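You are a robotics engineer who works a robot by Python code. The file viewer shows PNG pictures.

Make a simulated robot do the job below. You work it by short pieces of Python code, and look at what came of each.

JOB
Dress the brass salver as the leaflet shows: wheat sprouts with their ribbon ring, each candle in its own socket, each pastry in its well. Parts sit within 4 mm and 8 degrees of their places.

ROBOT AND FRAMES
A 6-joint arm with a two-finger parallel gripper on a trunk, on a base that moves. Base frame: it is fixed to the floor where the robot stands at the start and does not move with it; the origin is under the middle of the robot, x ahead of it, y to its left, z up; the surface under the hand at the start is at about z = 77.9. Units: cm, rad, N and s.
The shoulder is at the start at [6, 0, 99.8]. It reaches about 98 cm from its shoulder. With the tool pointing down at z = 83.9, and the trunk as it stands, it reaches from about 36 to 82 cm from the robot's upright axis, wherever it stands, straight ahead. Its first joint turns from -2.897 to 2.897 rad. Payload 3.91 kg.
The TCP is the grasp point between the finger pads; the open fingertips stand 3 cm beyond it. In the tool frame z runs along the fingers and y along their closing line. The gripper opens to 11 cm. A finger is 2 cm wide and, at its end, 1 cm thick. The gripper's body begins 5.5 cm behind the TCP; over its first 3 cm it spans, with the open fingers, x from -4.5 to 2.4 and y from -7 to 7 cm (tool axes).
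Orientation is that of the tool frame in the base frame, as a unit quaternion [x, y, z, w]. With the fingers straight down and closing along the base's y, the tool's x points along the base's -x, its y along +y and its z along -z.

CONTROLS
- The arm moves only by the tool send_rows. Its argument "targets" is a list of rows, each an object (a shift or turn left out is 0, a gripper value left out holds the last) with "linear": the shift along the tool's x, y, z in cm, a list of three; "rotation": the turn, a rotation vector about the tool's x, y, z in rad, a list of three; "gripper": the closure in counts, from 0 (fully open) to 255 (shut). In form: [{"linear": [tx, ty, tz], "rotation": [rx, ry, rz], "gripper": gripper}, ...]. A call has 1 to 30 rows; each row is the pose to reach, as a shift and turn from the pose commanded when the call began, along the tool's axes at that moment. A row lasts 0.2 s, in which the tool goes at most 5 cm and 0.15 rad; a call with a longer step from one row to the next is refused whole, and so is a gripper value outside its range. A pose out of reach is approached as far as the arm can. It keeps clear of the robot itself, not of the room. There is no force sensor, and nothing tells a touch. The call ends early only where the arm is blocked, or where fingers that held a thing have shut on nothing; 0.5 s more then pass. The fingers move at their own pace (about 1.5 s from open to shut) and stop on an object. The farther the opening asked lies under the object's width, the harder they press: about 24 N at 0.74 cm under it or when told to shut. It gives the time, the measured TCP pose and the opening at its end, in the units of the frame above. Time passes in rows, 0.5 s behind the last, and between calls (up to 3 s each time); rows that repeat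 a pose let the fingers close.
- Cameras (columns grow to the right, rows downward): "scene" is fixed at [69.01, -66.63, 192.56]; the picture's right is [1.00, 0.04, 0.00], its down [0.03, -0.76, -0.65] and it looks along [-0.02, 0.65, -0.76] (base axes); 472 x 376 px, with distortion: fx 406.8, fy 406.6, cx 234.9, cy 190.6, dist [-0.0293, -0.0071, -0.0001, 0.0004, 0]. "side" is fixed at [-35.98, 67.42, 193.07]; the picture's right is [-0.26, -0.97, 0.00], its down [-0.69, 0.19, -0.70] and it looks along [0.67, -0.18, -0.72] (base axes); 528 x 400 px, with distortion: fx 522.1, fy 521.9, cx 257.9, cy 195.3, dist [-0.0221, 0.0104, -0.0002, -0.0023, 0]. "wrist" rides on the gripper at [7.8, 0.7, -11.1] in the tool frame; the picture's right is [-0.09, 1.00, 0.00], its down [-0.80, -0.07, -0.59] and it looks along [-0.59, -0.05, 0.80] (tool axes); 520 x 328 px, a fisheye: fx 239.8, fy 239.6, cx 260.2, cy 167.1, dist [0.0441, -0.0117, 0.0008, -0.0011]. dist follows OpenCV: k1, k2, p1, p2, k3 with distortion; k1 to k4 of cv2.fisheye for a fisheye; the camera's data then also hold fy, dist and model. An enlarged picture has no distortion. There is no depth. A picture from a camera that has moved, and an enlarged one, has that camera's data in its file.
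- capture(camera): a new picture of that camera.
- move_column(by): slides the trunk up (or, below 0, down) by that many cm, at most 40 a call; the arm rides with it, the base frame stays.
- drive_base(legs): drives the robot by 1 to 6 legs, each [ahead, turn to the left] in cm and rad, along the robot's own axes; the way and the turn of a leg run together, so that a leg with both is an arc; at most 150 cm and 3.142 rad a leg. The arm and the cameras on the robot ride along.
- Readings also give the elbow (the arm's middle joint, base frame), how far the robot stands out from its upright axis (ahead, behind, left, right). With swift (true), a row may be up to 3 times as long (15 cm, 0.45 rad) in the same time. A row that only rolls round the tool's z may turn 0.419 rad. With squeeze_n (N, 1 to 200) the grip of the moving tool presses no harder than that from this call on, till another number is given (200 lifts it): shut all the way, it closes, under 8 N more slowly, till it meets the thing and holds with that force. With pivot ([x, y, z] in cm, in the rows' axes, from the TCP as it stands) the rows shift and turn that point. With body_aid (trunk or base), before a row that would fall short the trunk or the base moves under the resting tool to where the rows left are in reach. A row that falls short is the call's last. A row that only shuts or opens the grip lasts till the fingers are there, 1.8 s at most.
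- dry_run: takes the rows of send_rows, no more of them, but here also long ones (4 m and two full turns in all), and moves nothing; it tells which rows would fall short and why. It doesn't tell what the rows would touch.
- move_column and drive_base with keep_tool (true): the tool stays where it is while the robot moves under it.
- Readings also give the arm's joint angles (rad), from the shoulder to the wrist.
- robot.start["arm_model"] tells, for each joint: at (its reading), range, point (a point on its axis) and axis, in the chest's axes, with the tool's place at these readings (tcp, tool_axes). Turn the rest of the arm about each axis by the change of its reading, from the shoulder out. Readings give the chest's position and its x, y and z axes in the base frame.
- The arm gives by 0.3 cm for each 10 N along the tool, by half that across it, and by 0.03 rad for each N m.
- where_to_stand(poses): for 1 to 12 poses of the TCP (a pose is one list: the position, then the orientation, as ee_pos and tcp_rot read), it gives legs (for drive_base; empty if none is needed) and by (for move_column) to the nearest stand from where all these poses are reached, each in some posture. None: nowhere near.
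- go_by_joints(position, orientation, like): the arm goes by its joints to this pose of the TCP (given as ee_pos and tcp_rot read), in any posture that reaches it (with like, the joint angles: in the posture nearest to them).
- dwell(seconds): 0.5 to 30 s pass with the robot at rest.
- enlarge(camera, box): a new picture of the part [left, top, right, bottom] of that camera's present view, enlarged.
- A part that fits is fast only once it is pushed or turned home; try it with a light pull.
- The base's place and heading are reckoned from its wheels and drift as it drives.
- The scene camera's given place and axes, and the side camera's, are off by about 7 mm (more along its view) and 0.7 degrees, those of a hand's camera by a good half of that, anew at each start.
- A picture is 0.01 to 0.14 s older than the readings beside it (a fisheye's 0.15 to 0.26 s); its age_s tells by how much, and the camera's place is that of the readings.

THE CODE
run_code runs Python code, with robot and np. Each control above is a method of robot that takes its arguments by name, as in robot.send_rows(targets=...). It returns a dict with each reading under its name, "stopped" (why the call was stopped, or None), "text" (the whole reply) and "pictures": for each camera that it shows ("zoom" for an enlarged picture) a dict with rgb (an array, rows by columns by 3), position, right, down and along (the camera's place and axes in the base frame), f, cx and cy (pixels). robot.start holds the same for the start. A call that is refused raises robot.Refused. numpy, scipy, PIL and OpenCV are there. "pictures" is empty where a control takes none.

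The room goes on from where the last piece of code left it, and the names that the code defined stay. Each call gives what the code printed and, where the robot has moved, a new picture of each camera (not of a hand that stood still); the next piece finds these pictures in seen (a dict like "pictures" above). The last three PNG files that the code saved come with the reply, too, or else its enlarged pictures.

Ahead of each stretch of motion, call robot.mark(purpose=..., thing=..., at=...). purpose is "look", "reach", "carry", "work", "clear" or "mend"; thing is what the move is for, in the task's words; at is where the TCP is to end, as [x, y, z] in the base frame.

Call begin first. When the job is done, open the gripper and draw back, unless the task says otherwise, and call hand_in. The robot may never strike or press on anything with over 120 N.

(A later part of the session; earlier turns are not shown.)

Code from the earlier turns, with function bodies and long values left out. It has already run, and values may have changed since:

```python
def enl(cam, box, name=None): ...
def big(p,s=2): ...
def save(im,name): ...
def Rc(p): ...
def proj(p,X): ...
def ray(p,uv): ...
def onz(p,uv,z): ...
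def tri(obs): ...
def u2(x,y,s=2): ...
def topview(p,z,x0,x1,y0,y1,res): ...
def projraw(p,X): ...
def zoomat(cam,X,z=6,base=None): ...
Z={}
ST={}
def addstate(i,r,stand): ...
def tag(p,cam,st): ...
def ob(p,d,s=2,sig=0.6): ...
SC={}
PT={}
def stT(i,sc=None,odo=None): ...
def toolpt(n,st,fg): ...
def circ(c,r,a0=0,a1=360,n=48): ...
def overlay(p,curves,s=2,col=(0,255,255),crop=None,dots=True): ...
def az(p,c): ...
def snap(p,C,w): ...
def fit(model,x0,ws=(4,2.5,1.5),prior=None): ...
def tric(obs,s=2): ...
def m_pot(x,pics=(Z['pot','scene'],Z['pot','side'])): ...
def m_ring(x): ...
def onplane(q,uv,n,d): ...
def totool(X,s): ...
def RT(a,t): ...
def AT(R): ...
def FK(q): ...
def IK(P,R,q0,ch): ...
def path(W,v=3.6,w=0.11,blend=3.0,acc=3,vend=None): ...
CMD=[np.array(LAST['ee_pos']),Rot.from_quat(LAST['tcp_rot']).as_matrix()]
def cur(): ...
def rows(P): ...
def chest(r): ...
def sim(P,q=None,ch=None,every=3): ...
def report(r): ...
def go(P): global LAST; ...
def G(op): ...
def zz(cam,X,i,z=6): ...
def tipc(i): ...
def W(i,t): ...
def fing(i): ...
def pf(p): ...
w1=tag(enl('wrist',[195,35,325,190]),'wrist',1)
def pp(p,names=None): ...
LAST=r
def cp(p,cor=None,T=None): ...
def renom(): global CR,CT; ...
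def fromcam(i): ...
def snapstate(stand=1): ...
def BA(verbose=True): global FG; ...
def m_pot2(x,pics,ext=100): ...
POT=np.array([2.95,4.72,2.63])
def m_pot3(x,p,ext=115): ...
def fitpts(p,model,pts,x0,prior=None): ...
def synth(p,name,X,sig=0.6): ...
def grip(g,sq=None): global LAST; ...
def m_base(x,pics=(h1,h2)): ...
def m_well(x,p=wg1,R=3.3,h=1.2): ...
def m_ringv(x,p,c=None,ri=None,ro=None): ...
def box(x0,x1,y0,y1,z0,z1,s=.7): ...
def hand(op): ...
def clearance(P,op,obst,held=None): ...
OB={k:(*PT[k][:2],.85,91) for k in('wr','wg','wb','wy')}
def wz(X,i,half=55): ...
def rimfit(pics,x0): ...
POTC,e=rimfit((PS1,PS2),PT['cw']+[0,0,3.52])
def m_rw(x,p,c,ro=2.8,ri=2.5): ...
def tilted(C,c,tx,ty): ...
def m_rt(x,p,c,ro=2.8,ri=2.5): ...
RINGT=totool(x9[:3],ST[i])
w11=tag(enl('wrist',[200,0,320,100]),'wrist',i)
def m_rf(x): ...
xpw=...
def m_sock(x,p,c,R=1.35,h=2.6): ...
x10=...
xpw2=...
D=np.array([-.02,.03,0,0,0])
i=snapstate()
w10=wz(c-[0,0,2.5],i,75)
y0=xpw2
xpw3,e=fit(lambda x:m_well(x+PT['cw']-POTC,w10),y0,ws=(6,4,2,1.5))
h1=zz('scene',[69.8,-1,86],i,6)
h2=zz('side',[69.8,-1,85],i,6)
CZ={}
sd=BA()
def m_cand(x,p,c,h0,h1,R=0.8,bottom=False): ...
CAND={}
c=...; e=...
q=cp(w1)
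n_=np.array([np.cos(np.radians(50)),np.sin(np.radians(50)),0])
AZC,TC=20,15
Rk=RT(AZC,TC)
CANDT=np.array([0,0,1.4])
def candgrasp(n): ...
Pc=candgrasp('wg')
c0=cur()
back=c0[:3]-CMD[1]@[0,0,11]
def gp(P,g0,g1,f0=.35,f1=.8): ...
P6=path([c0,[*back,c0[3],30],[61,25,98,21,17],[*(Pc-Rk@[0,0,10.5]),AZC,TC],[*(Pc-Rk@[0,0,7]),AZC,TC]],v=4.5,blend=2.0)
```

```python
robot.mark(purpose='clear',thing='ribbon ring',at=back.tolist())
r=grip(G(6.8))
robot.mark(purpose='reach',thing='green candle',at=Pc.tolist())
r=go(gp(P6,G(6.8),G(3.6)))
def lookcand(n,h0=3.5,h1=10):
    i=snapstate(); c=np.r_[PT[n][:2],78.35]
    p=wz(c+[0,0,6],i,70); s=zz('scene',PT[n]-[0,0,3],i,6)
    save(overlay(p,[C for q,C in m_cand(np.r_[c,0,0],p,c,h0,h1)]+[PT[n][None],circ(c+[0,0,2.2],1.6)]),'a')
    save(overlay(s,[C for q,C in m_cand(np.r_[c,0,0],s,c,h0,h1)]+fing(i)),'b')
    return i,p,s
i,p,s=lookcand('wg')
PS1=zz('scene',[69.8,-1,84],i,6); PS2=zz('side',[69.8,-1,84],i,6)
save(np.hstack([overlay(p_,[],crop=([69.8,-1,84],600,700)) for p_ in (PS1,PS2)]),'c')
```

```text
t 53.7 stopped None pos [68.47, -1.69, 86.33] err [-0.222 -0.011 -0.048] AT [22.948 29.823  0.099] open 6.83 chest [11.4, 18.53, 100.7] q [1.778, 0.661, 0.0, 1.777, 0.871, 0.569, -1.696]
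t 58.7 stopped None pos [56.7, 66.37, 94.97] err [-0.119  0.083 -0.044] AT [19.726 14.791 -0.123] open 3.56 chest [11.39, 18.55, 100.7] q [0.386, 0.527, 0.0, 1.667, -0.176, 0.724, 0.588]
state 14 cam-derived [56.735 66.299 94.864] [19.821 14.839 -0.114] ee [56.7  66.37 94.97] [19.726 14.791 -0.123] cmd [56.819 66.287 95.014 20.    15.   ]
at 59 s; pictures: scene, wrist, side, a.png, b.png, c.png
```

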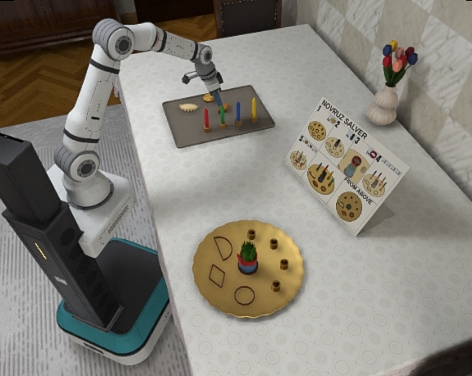

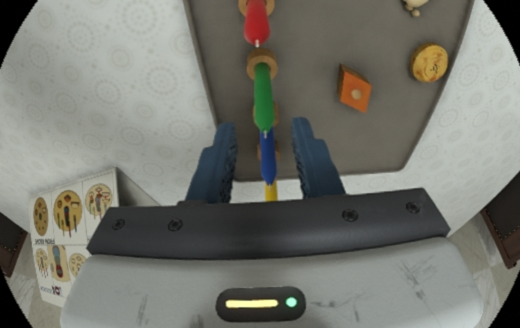

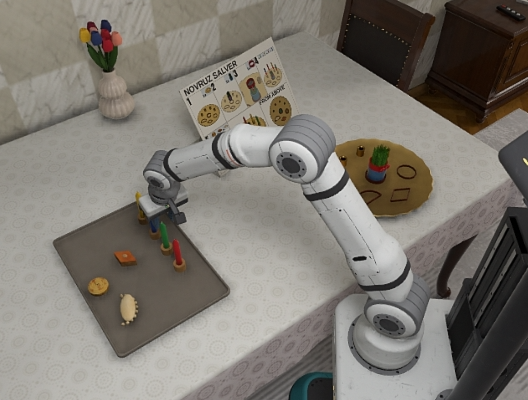

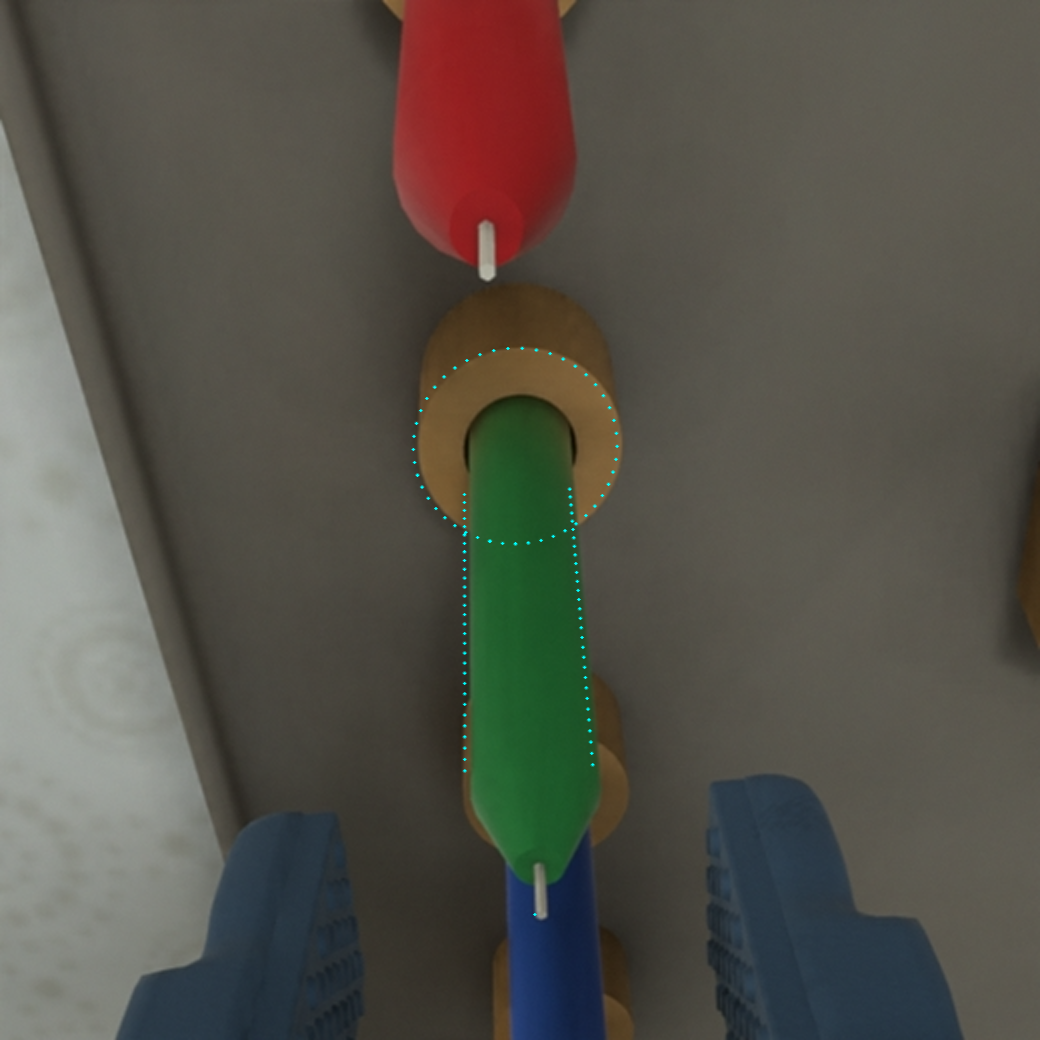

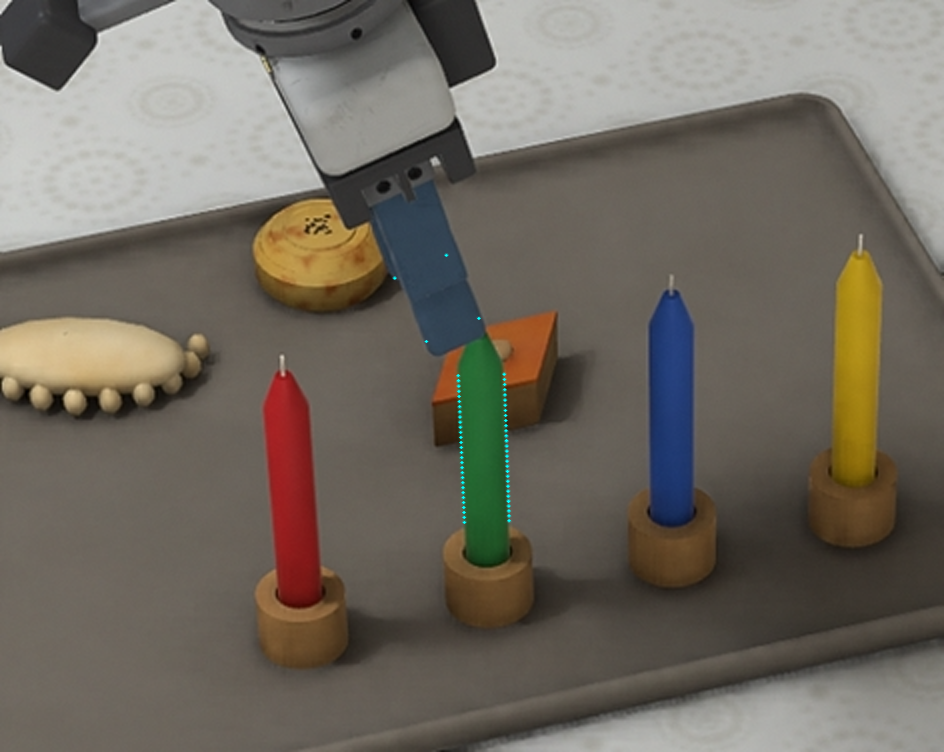

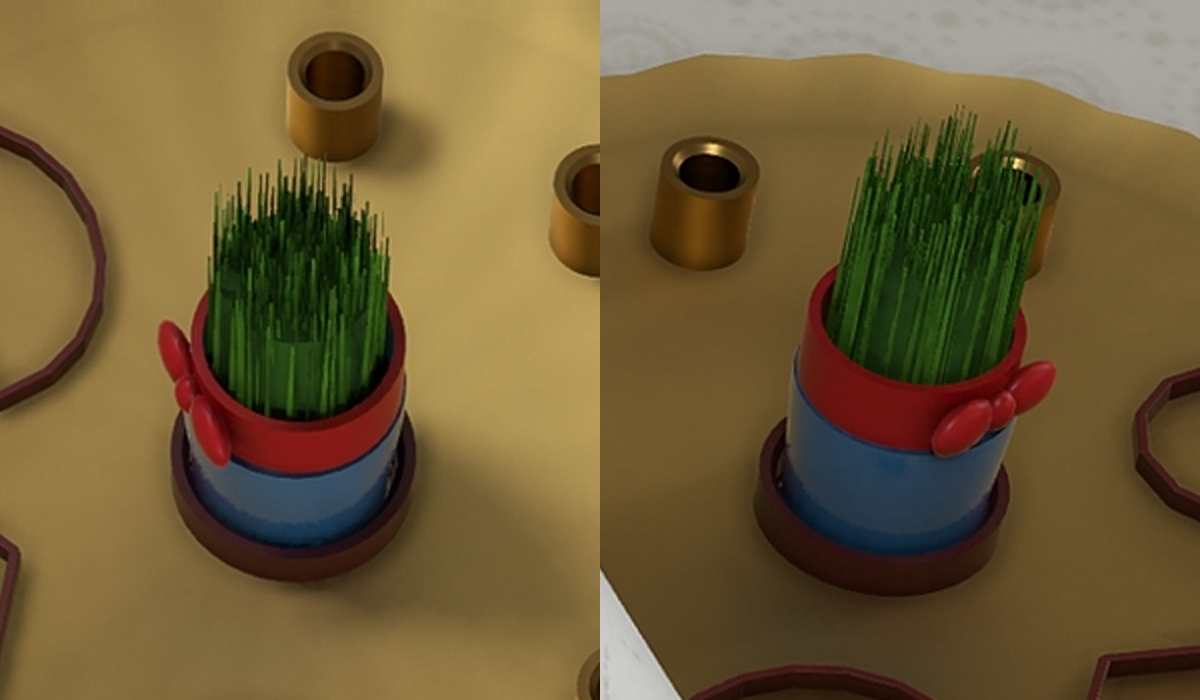

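```python
def candoffset(n,i,p,h0=3.8,h1=10):
    c=np.r_[PT[n][:2],78.35]; a=az(p,c)
    x,e=fit(lambda x:m_cand(np.r_[x[:2],78.35,0,0],p,c,h0,h1)+[(p,circ([x[0],x[1],80.55],1.6,a-110,a+110,60))],c[:2],ws=(8,5,3,1.5))
    t=totool(np.r_[x,86.9],ST[i]); print(n,'seen at',x,'shift',x-c[:2],'in tool',t,round(e,2)); return t,x
def closein(n,i,p):
    t,x=candoffset(n,i,p); tg=cur(); tg[:3]+=ST[i]['R']@(t-CANDT); print(tg,candgrasp(n)); assert np.linalg.norm(tg[:3]-candgrasp(n))<.5
    r=go(path([cur(),tg],v=2.2,acc=2))
    i=snapstate(); c=np.r_[PT[n][:2],78.35]; p=wz(c+[0,0,6],i,70); t,x=candoffset(n,i,p)
    save(overlay(p,[C for q,C in m_cand(np.r_[x,78.35,0,0],p,c,3.5,10)]+[circ([*x,80.55],1.6)]),'a'); return i,p,t
ob(p,dict(wg=(541,915),wr=(487.5,274)),sig=1); ob(s,dict(T_sm=(356.5,33.5)))
i,p,t=closein('wg',i,p)
```

```text
wg seen at [58.838 67.1  ] shift [-0.025  0.069] in tool [-0.134  0.056  8.274] 0.22
[58.583 66.968 88.403 20.    15.   ] [58.522 66.906 88.252]
t 60.1 stopped None pos [58.39, 66.99, 88.36] err [-0.193  0.022 -0.043] AT [19.726 14.791 -0.123] open 3.56 chest [11.39, 18.56, 100.7] q [0.4, 0.653, 0.0, 1.649, -0.197, 0.616, 0.604]
state 15 cam-derived [58.609 66.884 88.433] [19.756 14.835 -0.136] ee [58.39 66.99 88.36] [19.726 14.791 -0.123] cmd [58.583 66.968 88.403 20.    15.   ]
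wg seen at [58.949 66.977] shift [ 0.087 -0.053] in tool [ 0.053 -0.024  1.572] 0.25
at 60 s; pictures: scene, wrist, side, a.png
```

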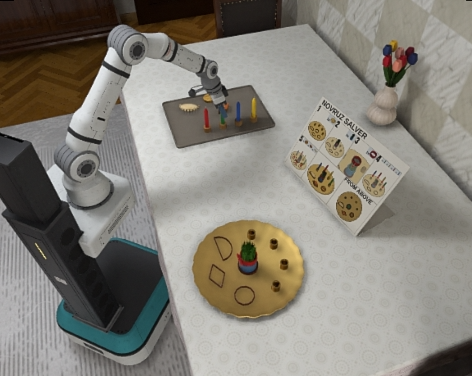

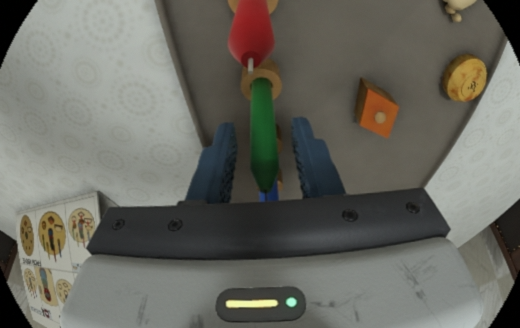

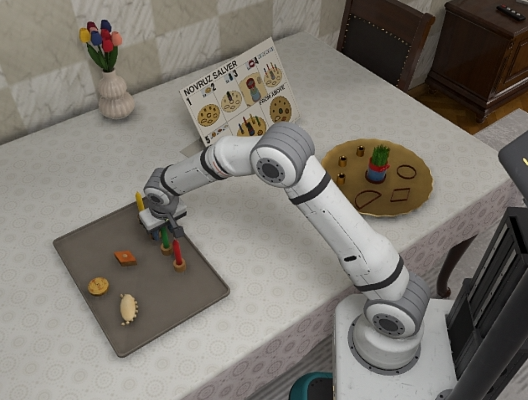

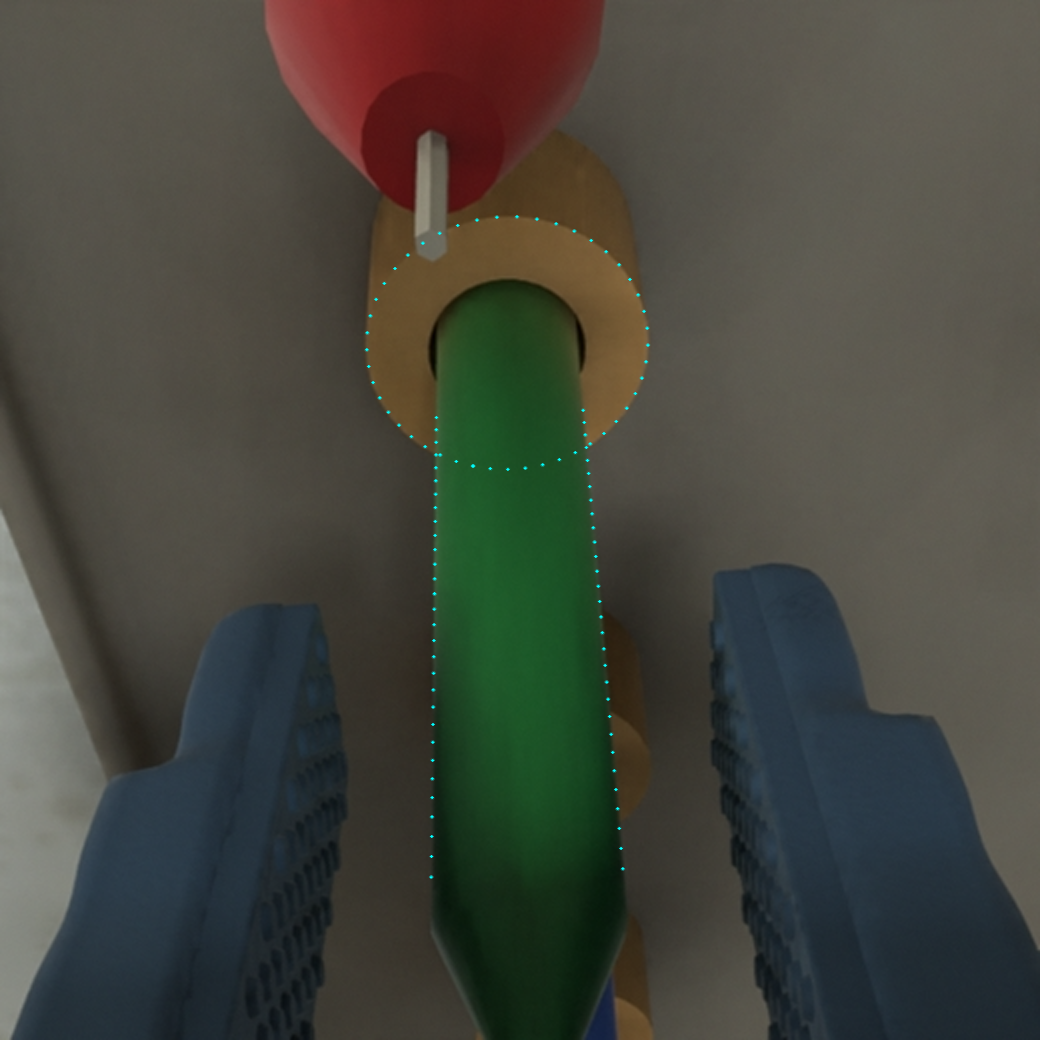

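```python
def carrypath(sock,mid=None):
    c0=cur(); tg=np.r_[PT[sock][:2]+[.1,-.03]-(Rk@CANDT)[:2],c0[2]+3.9]
    Wp=[c0+[0,0,2.2,0,0],c0+[0,0,8,0,0]]+([] if mid is None else [[*mid,c0[2]+8.5,AZC,TC]])+[[*tg[:2],c0[2]+8.5,AZC,TC],[*tg,AZC,TC]]
    P=path(Wp,v=4.5,blend=1.8,acc=2.2)
    return np.vstack([c0+[0,0,.4,0,0],c0+[0,0,1.1,0,0],c0+[0,0,2.2,0,0],P])
heldc=np.vstack([circ([0,0,h],.8,n=10) for h in np.arange(-8.55,2,1)])@RT(0,TC)+CANDT
OB.pop('wg'); OB.pop('hwg')
P7=carrypath('sg'); sim(P7,every=4); clearance(P7,1.6,OB,heldc)
r=grip(255,15)
assert 1.2<r['opening']<1.8
robot.mark(purpose='carry',thing='green candle',at=(P7[-1][:3]-[0,0,4]).tolist())
r=go(P7)
def hover(sock,show=True):
    i=snapstate(); cb=W(i,CANDT)-[0,0,8.7]
    p=wz(cb+[0,0,1.5],i,60); s=zz('scene',PT[sock]+[0,0,5],i,6); d=zz('side',PT[sock]+[0,0,5],i,6)
    if show:
        save(overlay(p,[C for q,C in m_cand(np.r_[cb,0,0],p,cb,.2,6,bottom=True)]+[circ(PT[sock],1.35)]),'a')
        save(np.hstack([overlay(q_,[C for q,C in m_cand(np.r_[cb,0,0],q_,cb,.2,6,bottom=True)]+[circ(PT[sock],1.35)],s=3,crop=(PT[sock]+[0,0,3],500,700)) for q_ in (s,d)]),'b')
    return i,cb,p,s,d
i,cb,p,s,d=hover('sg')
```

```text
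0 [58.6 67.  88.8 20.  15. ] [ 0.4   0.64  1.65 -0.19  0.63  0.59] 0.0
4 [58.7 66.5 95.4 20.  15. ] [ 0.41  0.55  1.6  -0.16  0.76  0.54] 0.0
8 [62.9 50.  96.5 20.  15. ] [ 0.7   0.39  1.83 -0.06  0.67  0.19] 0.0
12 [67.2 33.2 96.6 20.  15. ] [ 1.05  0.36  1.87  0.08  0.66 -0.26] 0.0
16 [71.5 16.4 96.7 20.  15. ] [ 1.38  0.46  1.71  0.19  0.76 -0.65] 0.0
20 [75.8 -0.4 96.8 20.  15. ] [ 1.63  0.67  1.33  0.22  0.96 -0.89] 0.0
24 [78.1 -9.1 92.3 20.  15. ] [ 1.73  0.88  1.07  0.23  1.03 -0.99] 0.0
rows 25 max joint step 0.14
clear wr (3.19, 'rail', 0.0)
clear sg (1.55, 'held', 24.0)
clear sprouts (3.29, 'held', 19.9)
clear ring (3.46, 'held', 19.9)
t 61.3 stopped None pos [58.41, 66.99, 88.34] err [-0.173  0.022 -0.063] AT [19.855 14.696 -0.006] open 1.54 chest [11.4, 18.56, 100.7] q [0.4, 0.654, 0.0, 1.648, -0.197, 0.618, 0.602]
t 66.7 stopped None pos [77.91, -9.23, 92.18] err [-0.151 -0.108 -0.123] AT [19.855 14.696 -0.006] open 1.53 chest [11.4, 18.54, 100.71] q [1.733, 0.887, 0.0, 1.086, 0.232, 1.014, -0.986]
state 16 cam-derived [77.72  -9.236 92.248] [19.888 14.753 -0.131] ee [77.91 -9.23 92.18] [19.855 14.696 -0.006] cmd [78.061 -9.122 92.303 20.    15.   ]
at 67 s; pictures: scene, wrist, side, a.png, b.png
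```

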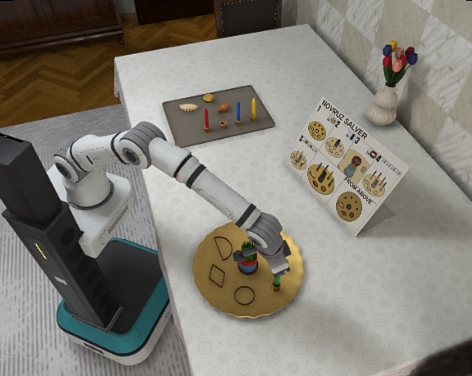

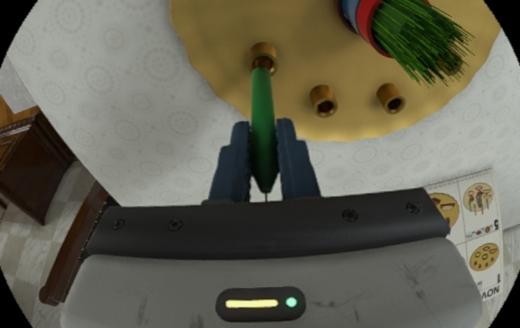

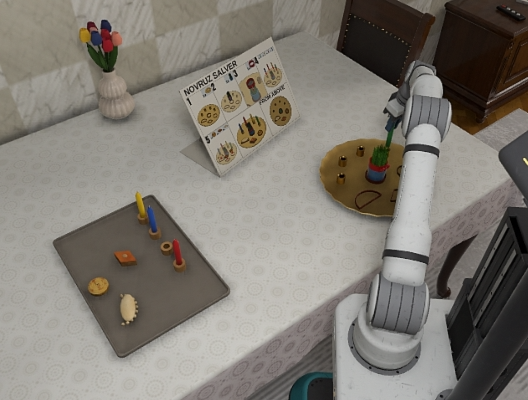

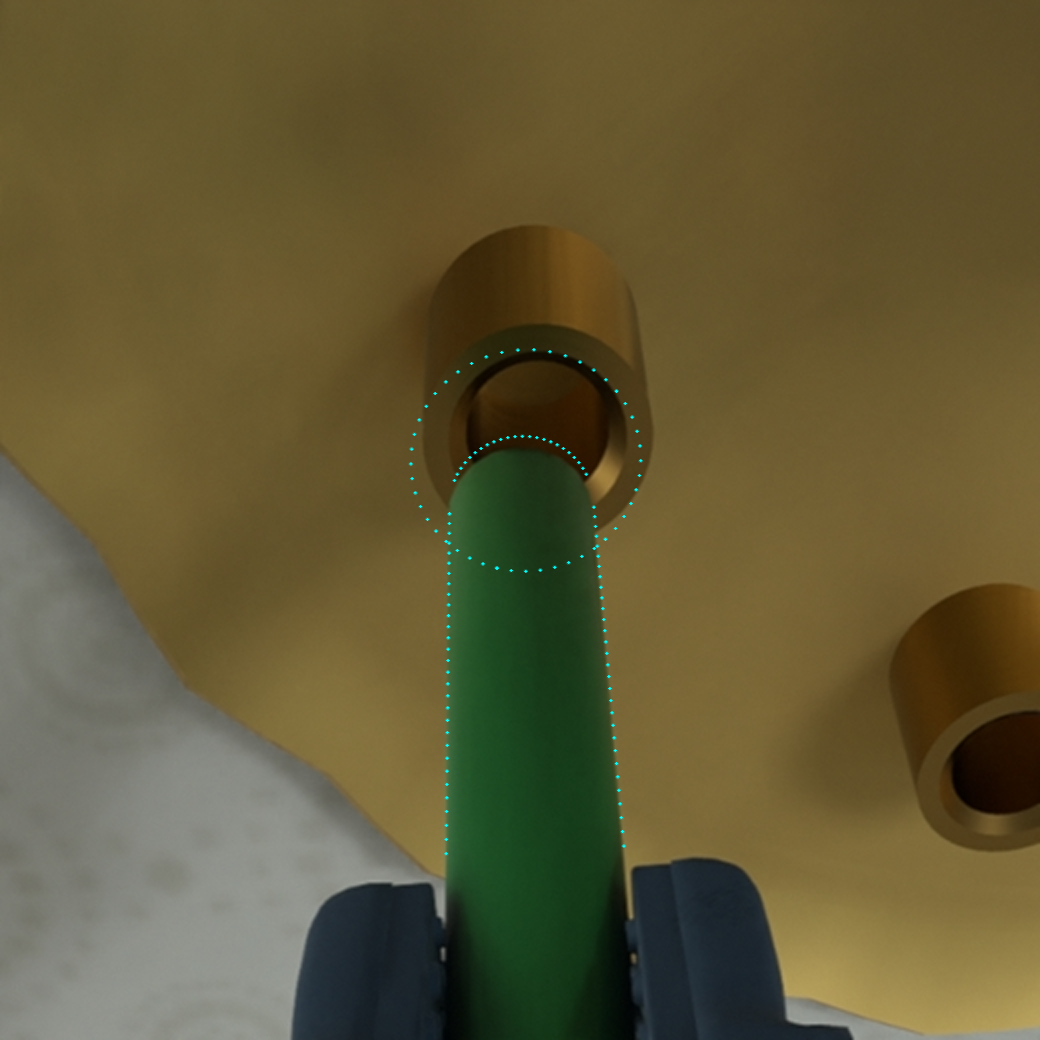

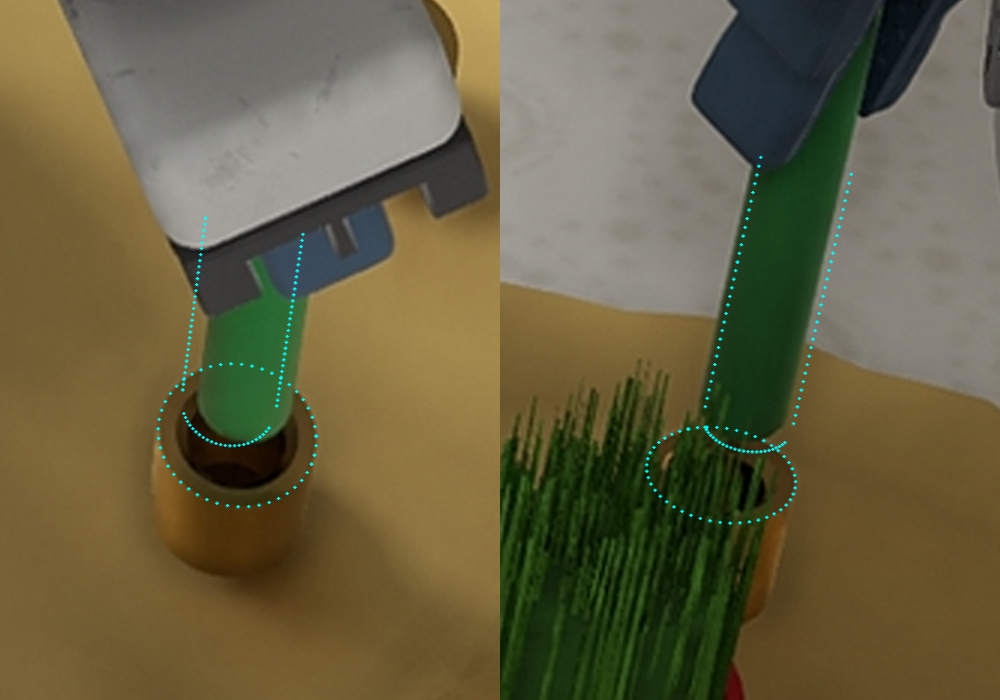

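```python
def m_sock2(X,p,c,full=False,R=1.35,h=2.6):
    a=az(p,c); L=[circ(X,R,a+95,a+135,16),circ(X,R,a-135,a-95,16),circ(X,R,a-70,a+70,30),circ(X-[0,0,h],R,a-70,a+70,30)]
    if full: L.append(circ(X,R,a+135,a+225,24))
    return [(p,C) for C in L]
def localize(i,items,sh0):
    """shift the hand's state so that the sockets seen by the wrist camera fall on their mapped places"""
    x,e=fit(lambda x:sum([m_sock2(PT[n]+x,p,PT[n],full) for n,p,full in items],[]),sh0,ws=(5,3,2,1.5),prior=lambda x:x[2]/.3)
    SC[i]=SC.get(i,np.zeros(6))-np.r_[x,0,0,0]; print('hand shift',-x,round(e,2))
def candfit(cb,views,Rb=None):
    def m(x):
        M=[]
        for p,h0,h1,bot in views:
            M+=m_cand(x,p,cb,h0,h1,R=x[6] if p['cam']!='wrist' else .8)
            if bot: a=az(p,cb); M.append((p,tilted(circ(x[:3],x[5],a-45,a+45,24),x[:3],x[3],x[4])))
        return M
    x,e=fit(m,[*cb,0,0,.7,.79],ws=(4,2.5,1.5),prior=lambda x:np.r_[x[3:5]/.03,(x[5]-.7)/.1,(x[6]-.79)/.05]); return x,e,m
sh=onz(cp(p),u2(538,436),PT['sg'][2])-PT['sg']; p2=wz(PT['sy'],i,40)
localize(i,[('sg',p,False),('sy',p2,True)],sh)
cb=W(i,CANDT)-[0,0,8.7]; print(cb)
x,e,m=candfit(cb,[(p,.6,6,True),(s,.4,2.8,True),(d,1.2,5.5,False)]); print(x,e,'delta',PT['sg']-x[:3],'in tool',ST[i]['R'].T@(x[:3]-W(i,np.zeros(3))))
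save(overlay(p,[C for q,C in m(x) if q is p]+[circ(PT['sg'],1.35),circ(PT['sy'],1.35),circ(PT['sy']-[0,0,.2],.85)]),'a')
save(np.hstack([overlay(q_,[C for q,C in m(x) if q is q_],s=3,crop=(PT['sg']+[0,0,3],500,700)) for q_ in (s,d)]),'b')
```

```text
hand shift [ 0.244 -0.089  0.157] 0.12
[78.301 -9.207 82.351]
[78.285 -9.222 82.606 -0.008  0.022  0.797  0.791] 0.2619705832830615 delta [ 0.016  0.254 -1.811] in tool [2.17  0.01  9.562]
at 67 s; pictures: a.png, b.png
```

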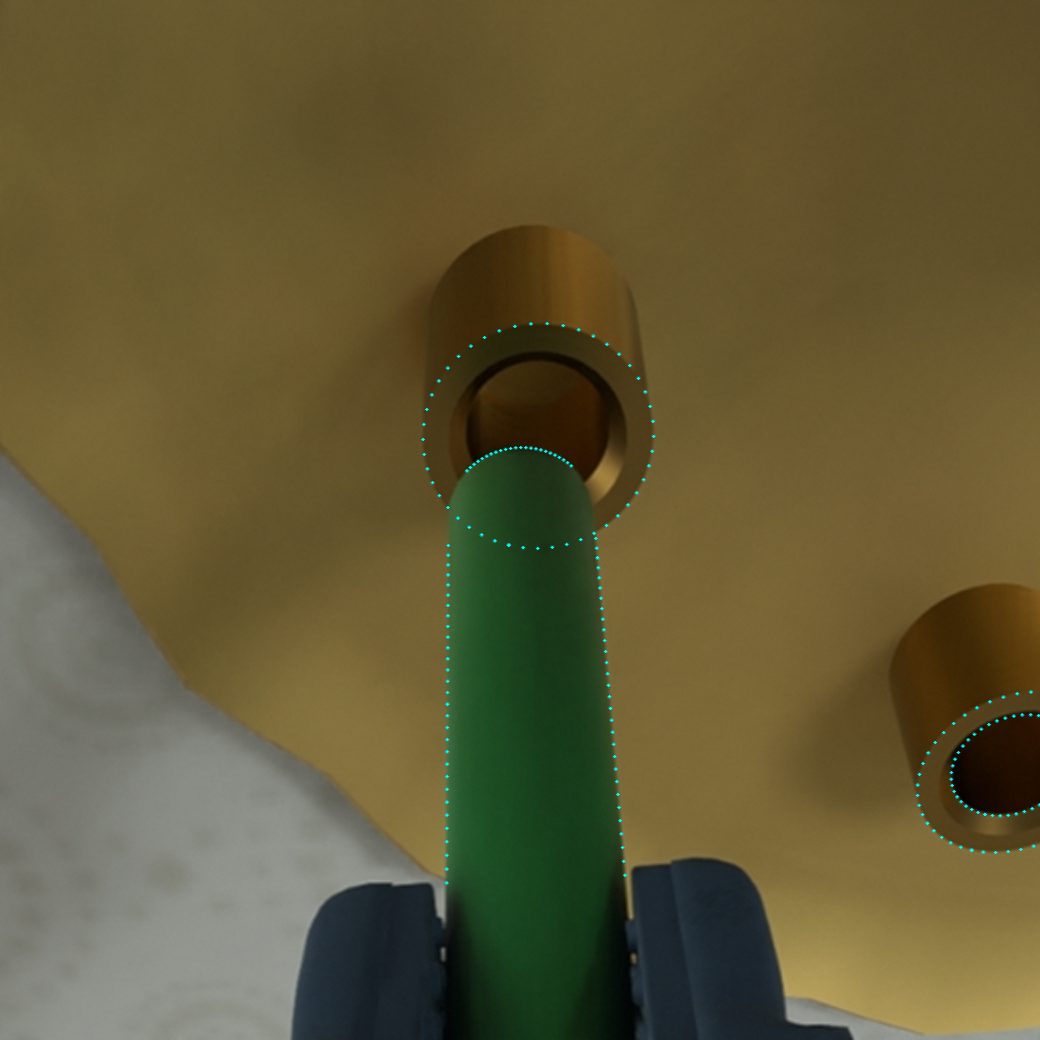

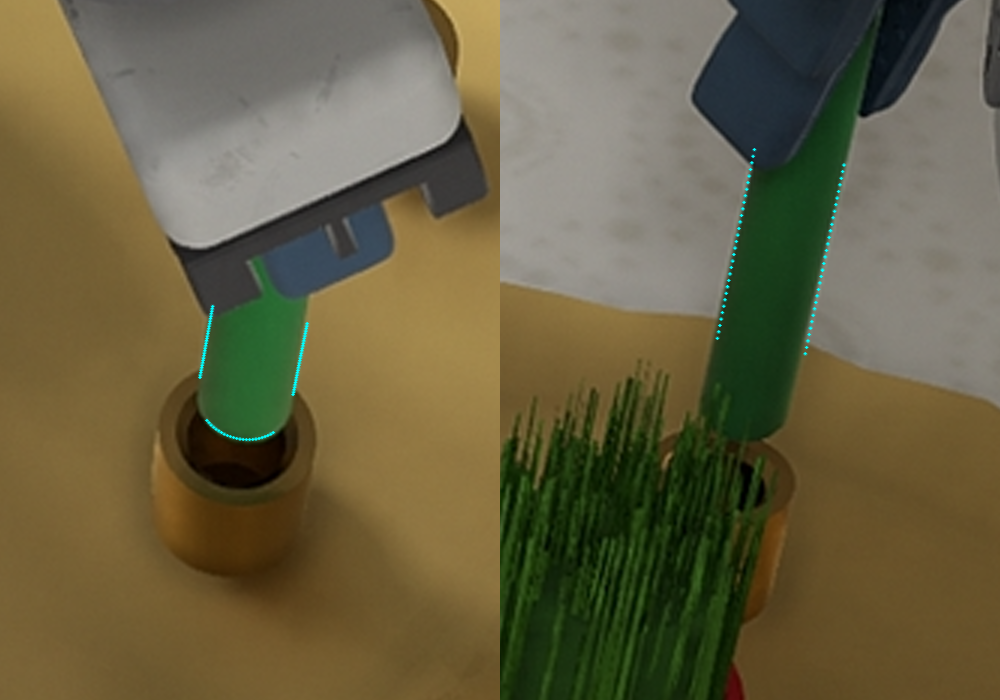

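```python
def candfit(cb,views,Rb=None):
    def m(x):
        M=[]
        for p,h0,h1,bot in views:
            M+=m_cand(x,p,cb,h0,h1,R=x[6] if p['cam']!='wrist' else x[7])
            if bot: a=az(p,cb); M.append((p,tilted(circ(x[:3],x[5],a-45,a+45,24),x[:3],x[3],x[4])))
        return M
    x,e=fit(m,[*cb,0,0,.79,.79,.79],ws=(4,2.5,1.5),prior=lambda x:np.r_[x[3:5]/.03,(x[5:8]-.79)/.03]); return x,e,m
x,e,m=candfit(cb+[0,0,.25],[(p,.4,6,True),(s,.4,2.6,True),(d,.8,5.3,False)]); print(x,e,'delta',PT['sg']-x[:3],'in tool',ST[i]['R'].T@(x[:3]-W(i,np.zeros(3))))
for pic,uv in ((p,(528,407)),(Z['socks','scene'],(565,668))):
    q=cp(pic); a=np.radians(az(pic,PT['sg'])); n_=np.array([np.cos(a),np.sin(a),0]); print('floor',onplane(q,u2(*uv),n_,n_@PT['sg']-.85))
hs=zz('side',[*PT['wg'][:2],80],i,6)
save(np.hstack([overlay(d,[],s=8,crop=(PT['sg']+[0,0,2],500,600)),np.clip(overlay(hs,[],s=5,crop=([*PT['wg'][:2],80],500,600))*1.8,0,255).astype(np.uint8)]),'a')
```

```text
[78.284 -9.223 82.599 -0.008  0.022  0.792  0.794  0.798] 0.26717115356574095 delta [ 0.017  0.255 -1.804] in tool [2.173 0.009 9.568]
floor [79.14  -8.795 78.245]
floor [78.328 -8.11  78.139]
at 67 s; pictures: a.png
```

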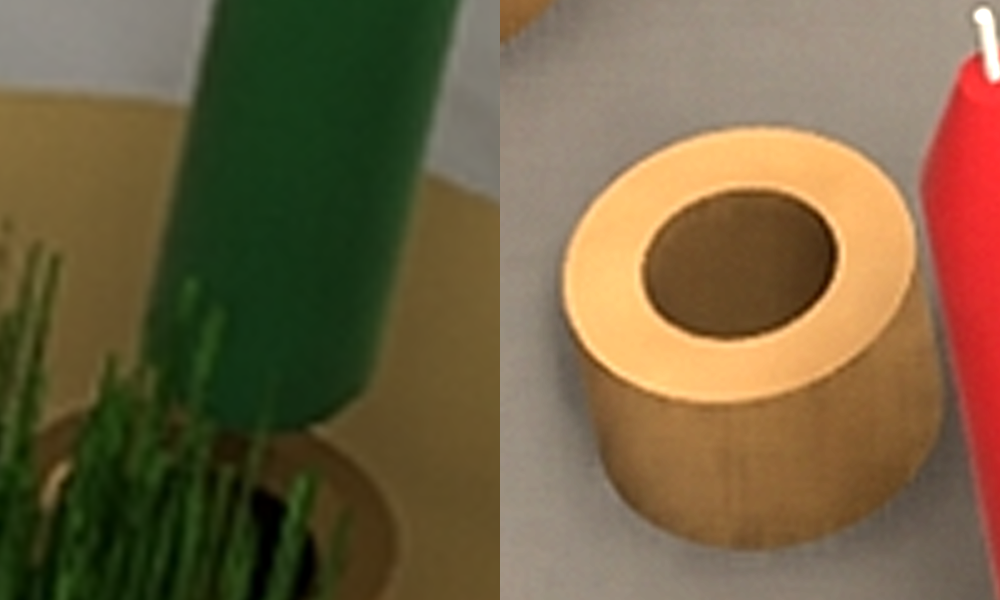

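```python
xF,eF,_=candfit(x[:3],[(s,.4,2.6,True),(d,.8,5.3,False)]); print('fixed only',xF)
def insert(sock,x,i,dt=0.,press=.08):
    c0=cur(); bt=ST[i]['R'].T@(x[:3]-W(i,np.zeros(3))); dl=PT[sock]-x[:3]
    D=np.r_[np.r_[dl[:2],0]+RT(c0[3],c0[4])@bt-RT(c0[3],c0[4]+dt)@bt,0,dt]; h=-dl[2]; T=h+2.6+press
    zs=[.25*h,.55*h,.8*h,h+.05,h+.45,h+1.0,h+1.6,h+2.1,h+2.45,T]
    r=go([c0+D*min(1,(k+1)/1.5)-[0,0,z,0,0] for k,z in enumerate(zs)])
    j=snapstate(); p=wz(PT[sock]+[0,0,2],j,60); SC[j]=SC[i].copy()
    localize(j,[(sock,p,False)],onz(cp(p),proj(cp(p),PT[sock])[0],PT[sock][2])-PT[sock]+(ST[j]['pos']-ST[j]['cmd'][0])-(ST[i]['pos']-ST[i]['cmd'][0]))
    print('bottom rel. socket top',W(j,bt)-PT[sock])
    s=zz('scene',PT[sock]+[0,0,5],j,6); d=zz('side',PT[sock]+[0,0,5],j,6)
    save(overlay(p,[circ(PT[sock],1.35)]+[C for q,C in m_cand(np.r_[W(j,bt),0,0],p,x[:3],3,7)]),'a')
    save(np.hstack([overlay(q_,[circ(PT[sock],1.35)],s=3,crop=(PT[sock]+[0,0,3],500,700)) for q_ in (s,d)]),'b')
    return j,bt
j,bt=insert('sg',x,i,dt=.5)
```

```text
fixed only [78.313 -9.127 82.342  0.002  0.     0.794  0.789  0.79 ]
t 68.9 stopped None pos [77.73, -8.95, 88.21] err [-0.268 -0.054  0.394] AT [19.731 15.366 -0.223] open 1.53 chest [11.38, 18.33, 100.63] q [1.733, 0.92, 0.0, 1.134, 0.255, 0.927, -1.014]
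state 17 cam-derived [77.811 -8.958 88.321] [19.82  15.421 -0.169] ee [77.73 -8.95 88.21] [19.731 15.366 -0.223] cmd [77.998 -8.896 87.816 20.    15.5  ]
hand shift [-0.198  0.028 -0.24 ] 0.01
bottom rel. socket top [-0.015  0.082 -2.359]
at 69 s; pictures: scene, wrist, side, a.png, b.png
```

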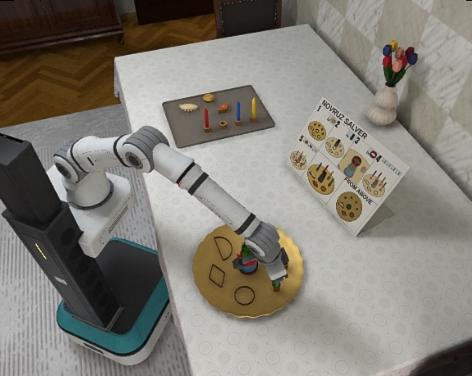

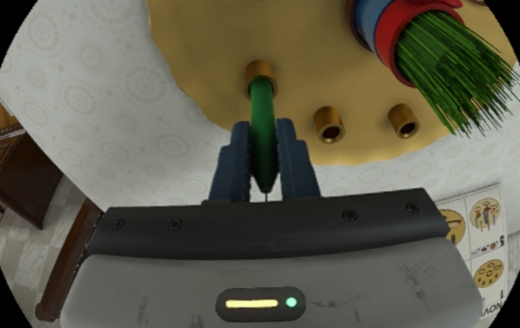

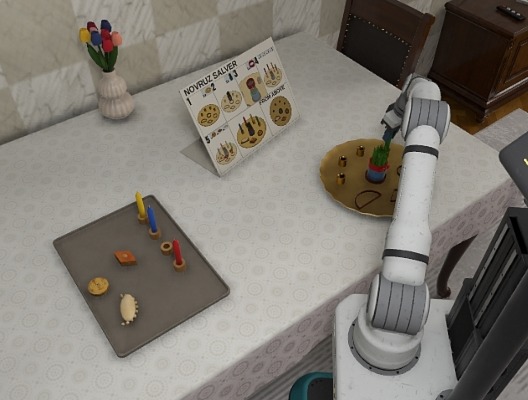

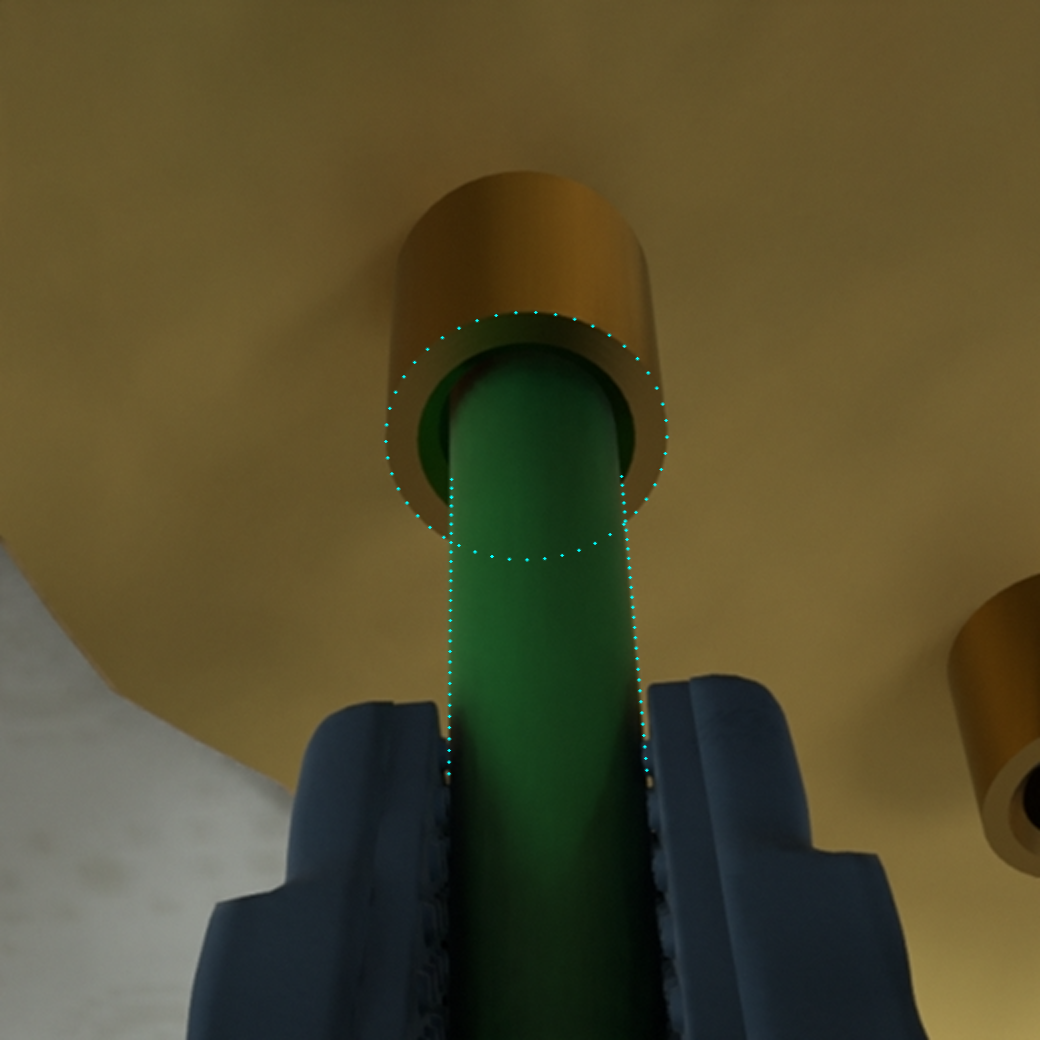

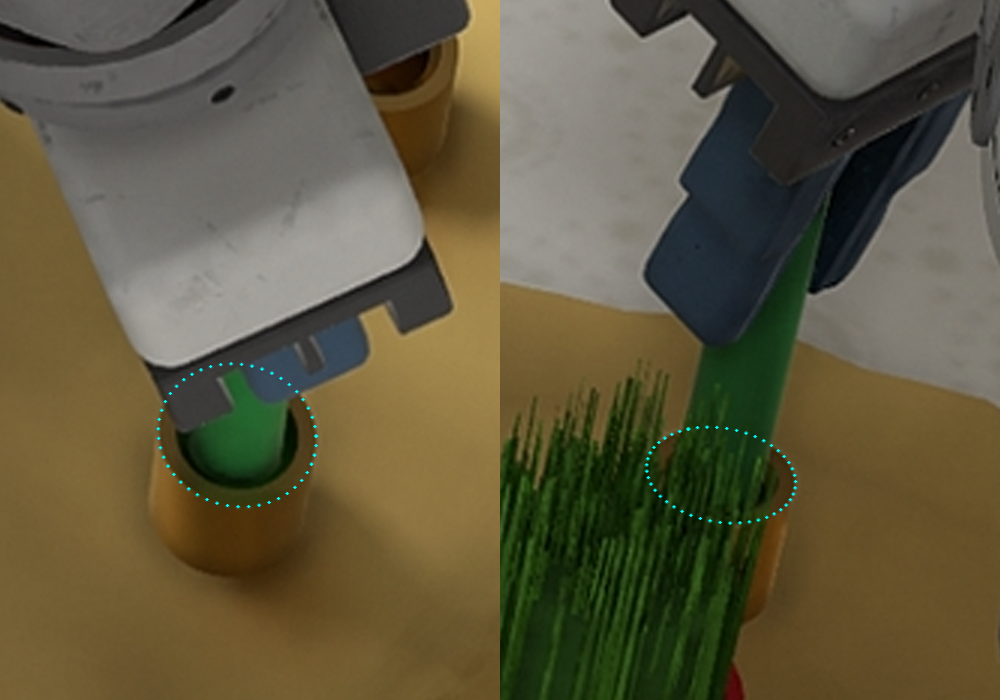

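```python
OB['cg']=(*PT['sg'][:2],.85,90.8)
def nextcandle(n,prev,name,mid=None,relief=.3):
    c0=cur(); Pc=candgrasp(n)+[.06,.04,.1]; c1=c0+[0,0,relief,0,0]; back=c1[:3]-CMD[1]@[0,0,9.5]
    P=path([c1,[*back,AZC,TC]]+([] if mid is None else [[*mid,98,AZC,TC]])+[[*(Pc-Rk@[0,0,10]),AZC,TC],[*(Pc-Rk@[0,0,7]),AZC,TC]],v=4.6,blend=1.8)
    sim(P,every=8); clearance(np.vstack([P,[*Pc,AZC,TC]]),3.6,OB)
    robot.mark(purpose='clear',thing=prev,at=back.tolist())
    go([np.r_[c0+[0,0,relief*k/2,0,0],G(3.6)] for k in(1,2)])
    assert LAST['opening']>2.8
    robot.mark(purpose='reach',thing=name,at=Pc.tolist())
    go(P); return lookcand(n)
i,p,s=nextcandle('wy','green candle','yellow candle')
def salverpics(i,X=[75,-2,84],z=4.5):
    a=zz('scene',X,i,z); b=zz('side',X,i,z); save(np.hstack([a['rgb'],b['rgb'][:376]]),'c'); return a,b
a,b=salverpics(i); candoffset('wy',i,p)
```

```text
0 [77.7 -9.  89.4 20.  15.4] [ 1.73  0.9   1.13  0.25  0.96 -1.01] 0.0
8 [73.6 16.6 97.5 20.  15. ] [ 1.37  0.49  1.63  0.18  0.8  -0.62] 0.0
16 [70.8 52.5 97.8 20.  15. ] [ 0.73  0.56  1.51 -0.04  0.82  0.15] 0.0
22 [70.1 71.  95.1 20.  15. ] [ 0.48  0.85  1.06 -0.11  0.99  0.42] 0.0
rows 23 max joint step 0.12
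clear wb (2.88, 'rail', 23.0)
clear wy (0.95, 'fin-1', 23.0)
clear sprouts (3.92, 'rail', 0.0)
clear cg (0.7, 'fin-1', 1.5)
t 69.8 stopped None pos [77.72, -8.91, 88.03] err [-0.278 -0.014 -0.086] AT [19.731 15.366 -0.223] open 3.52 chest [11.47, 18.53, 100.55] q [1.733, 0.92, 0.0, 1.141, 0.257, 0.922, -1.018]
t 75.0 stopped None pos [70.06, 70.94, 95.11] err [-0.028 -0.047 -0.004] AT [19.752 14.942  0.081] open 3.52 chest [11.46, 18.57, 100.55] q [0.48, 0.846, 0.0, 1.082, -0.115, 0.974, 0.428]
state 18 cam-derived [70.048 70.869 95.139] [19.778 14.822  0.012] ee [70.06 70.94 95.11] [19.752 14.942  0.081] cmd [70.088 70.987 95.114 20.    15.   ]
wy seen at [72.053 71.677] shift [-0.018 -0.013] in tool [0.02  0.081 8.517] 0.25
at 75 s; pictures: scene, wrist, side, a.png, b.png, c.png
```

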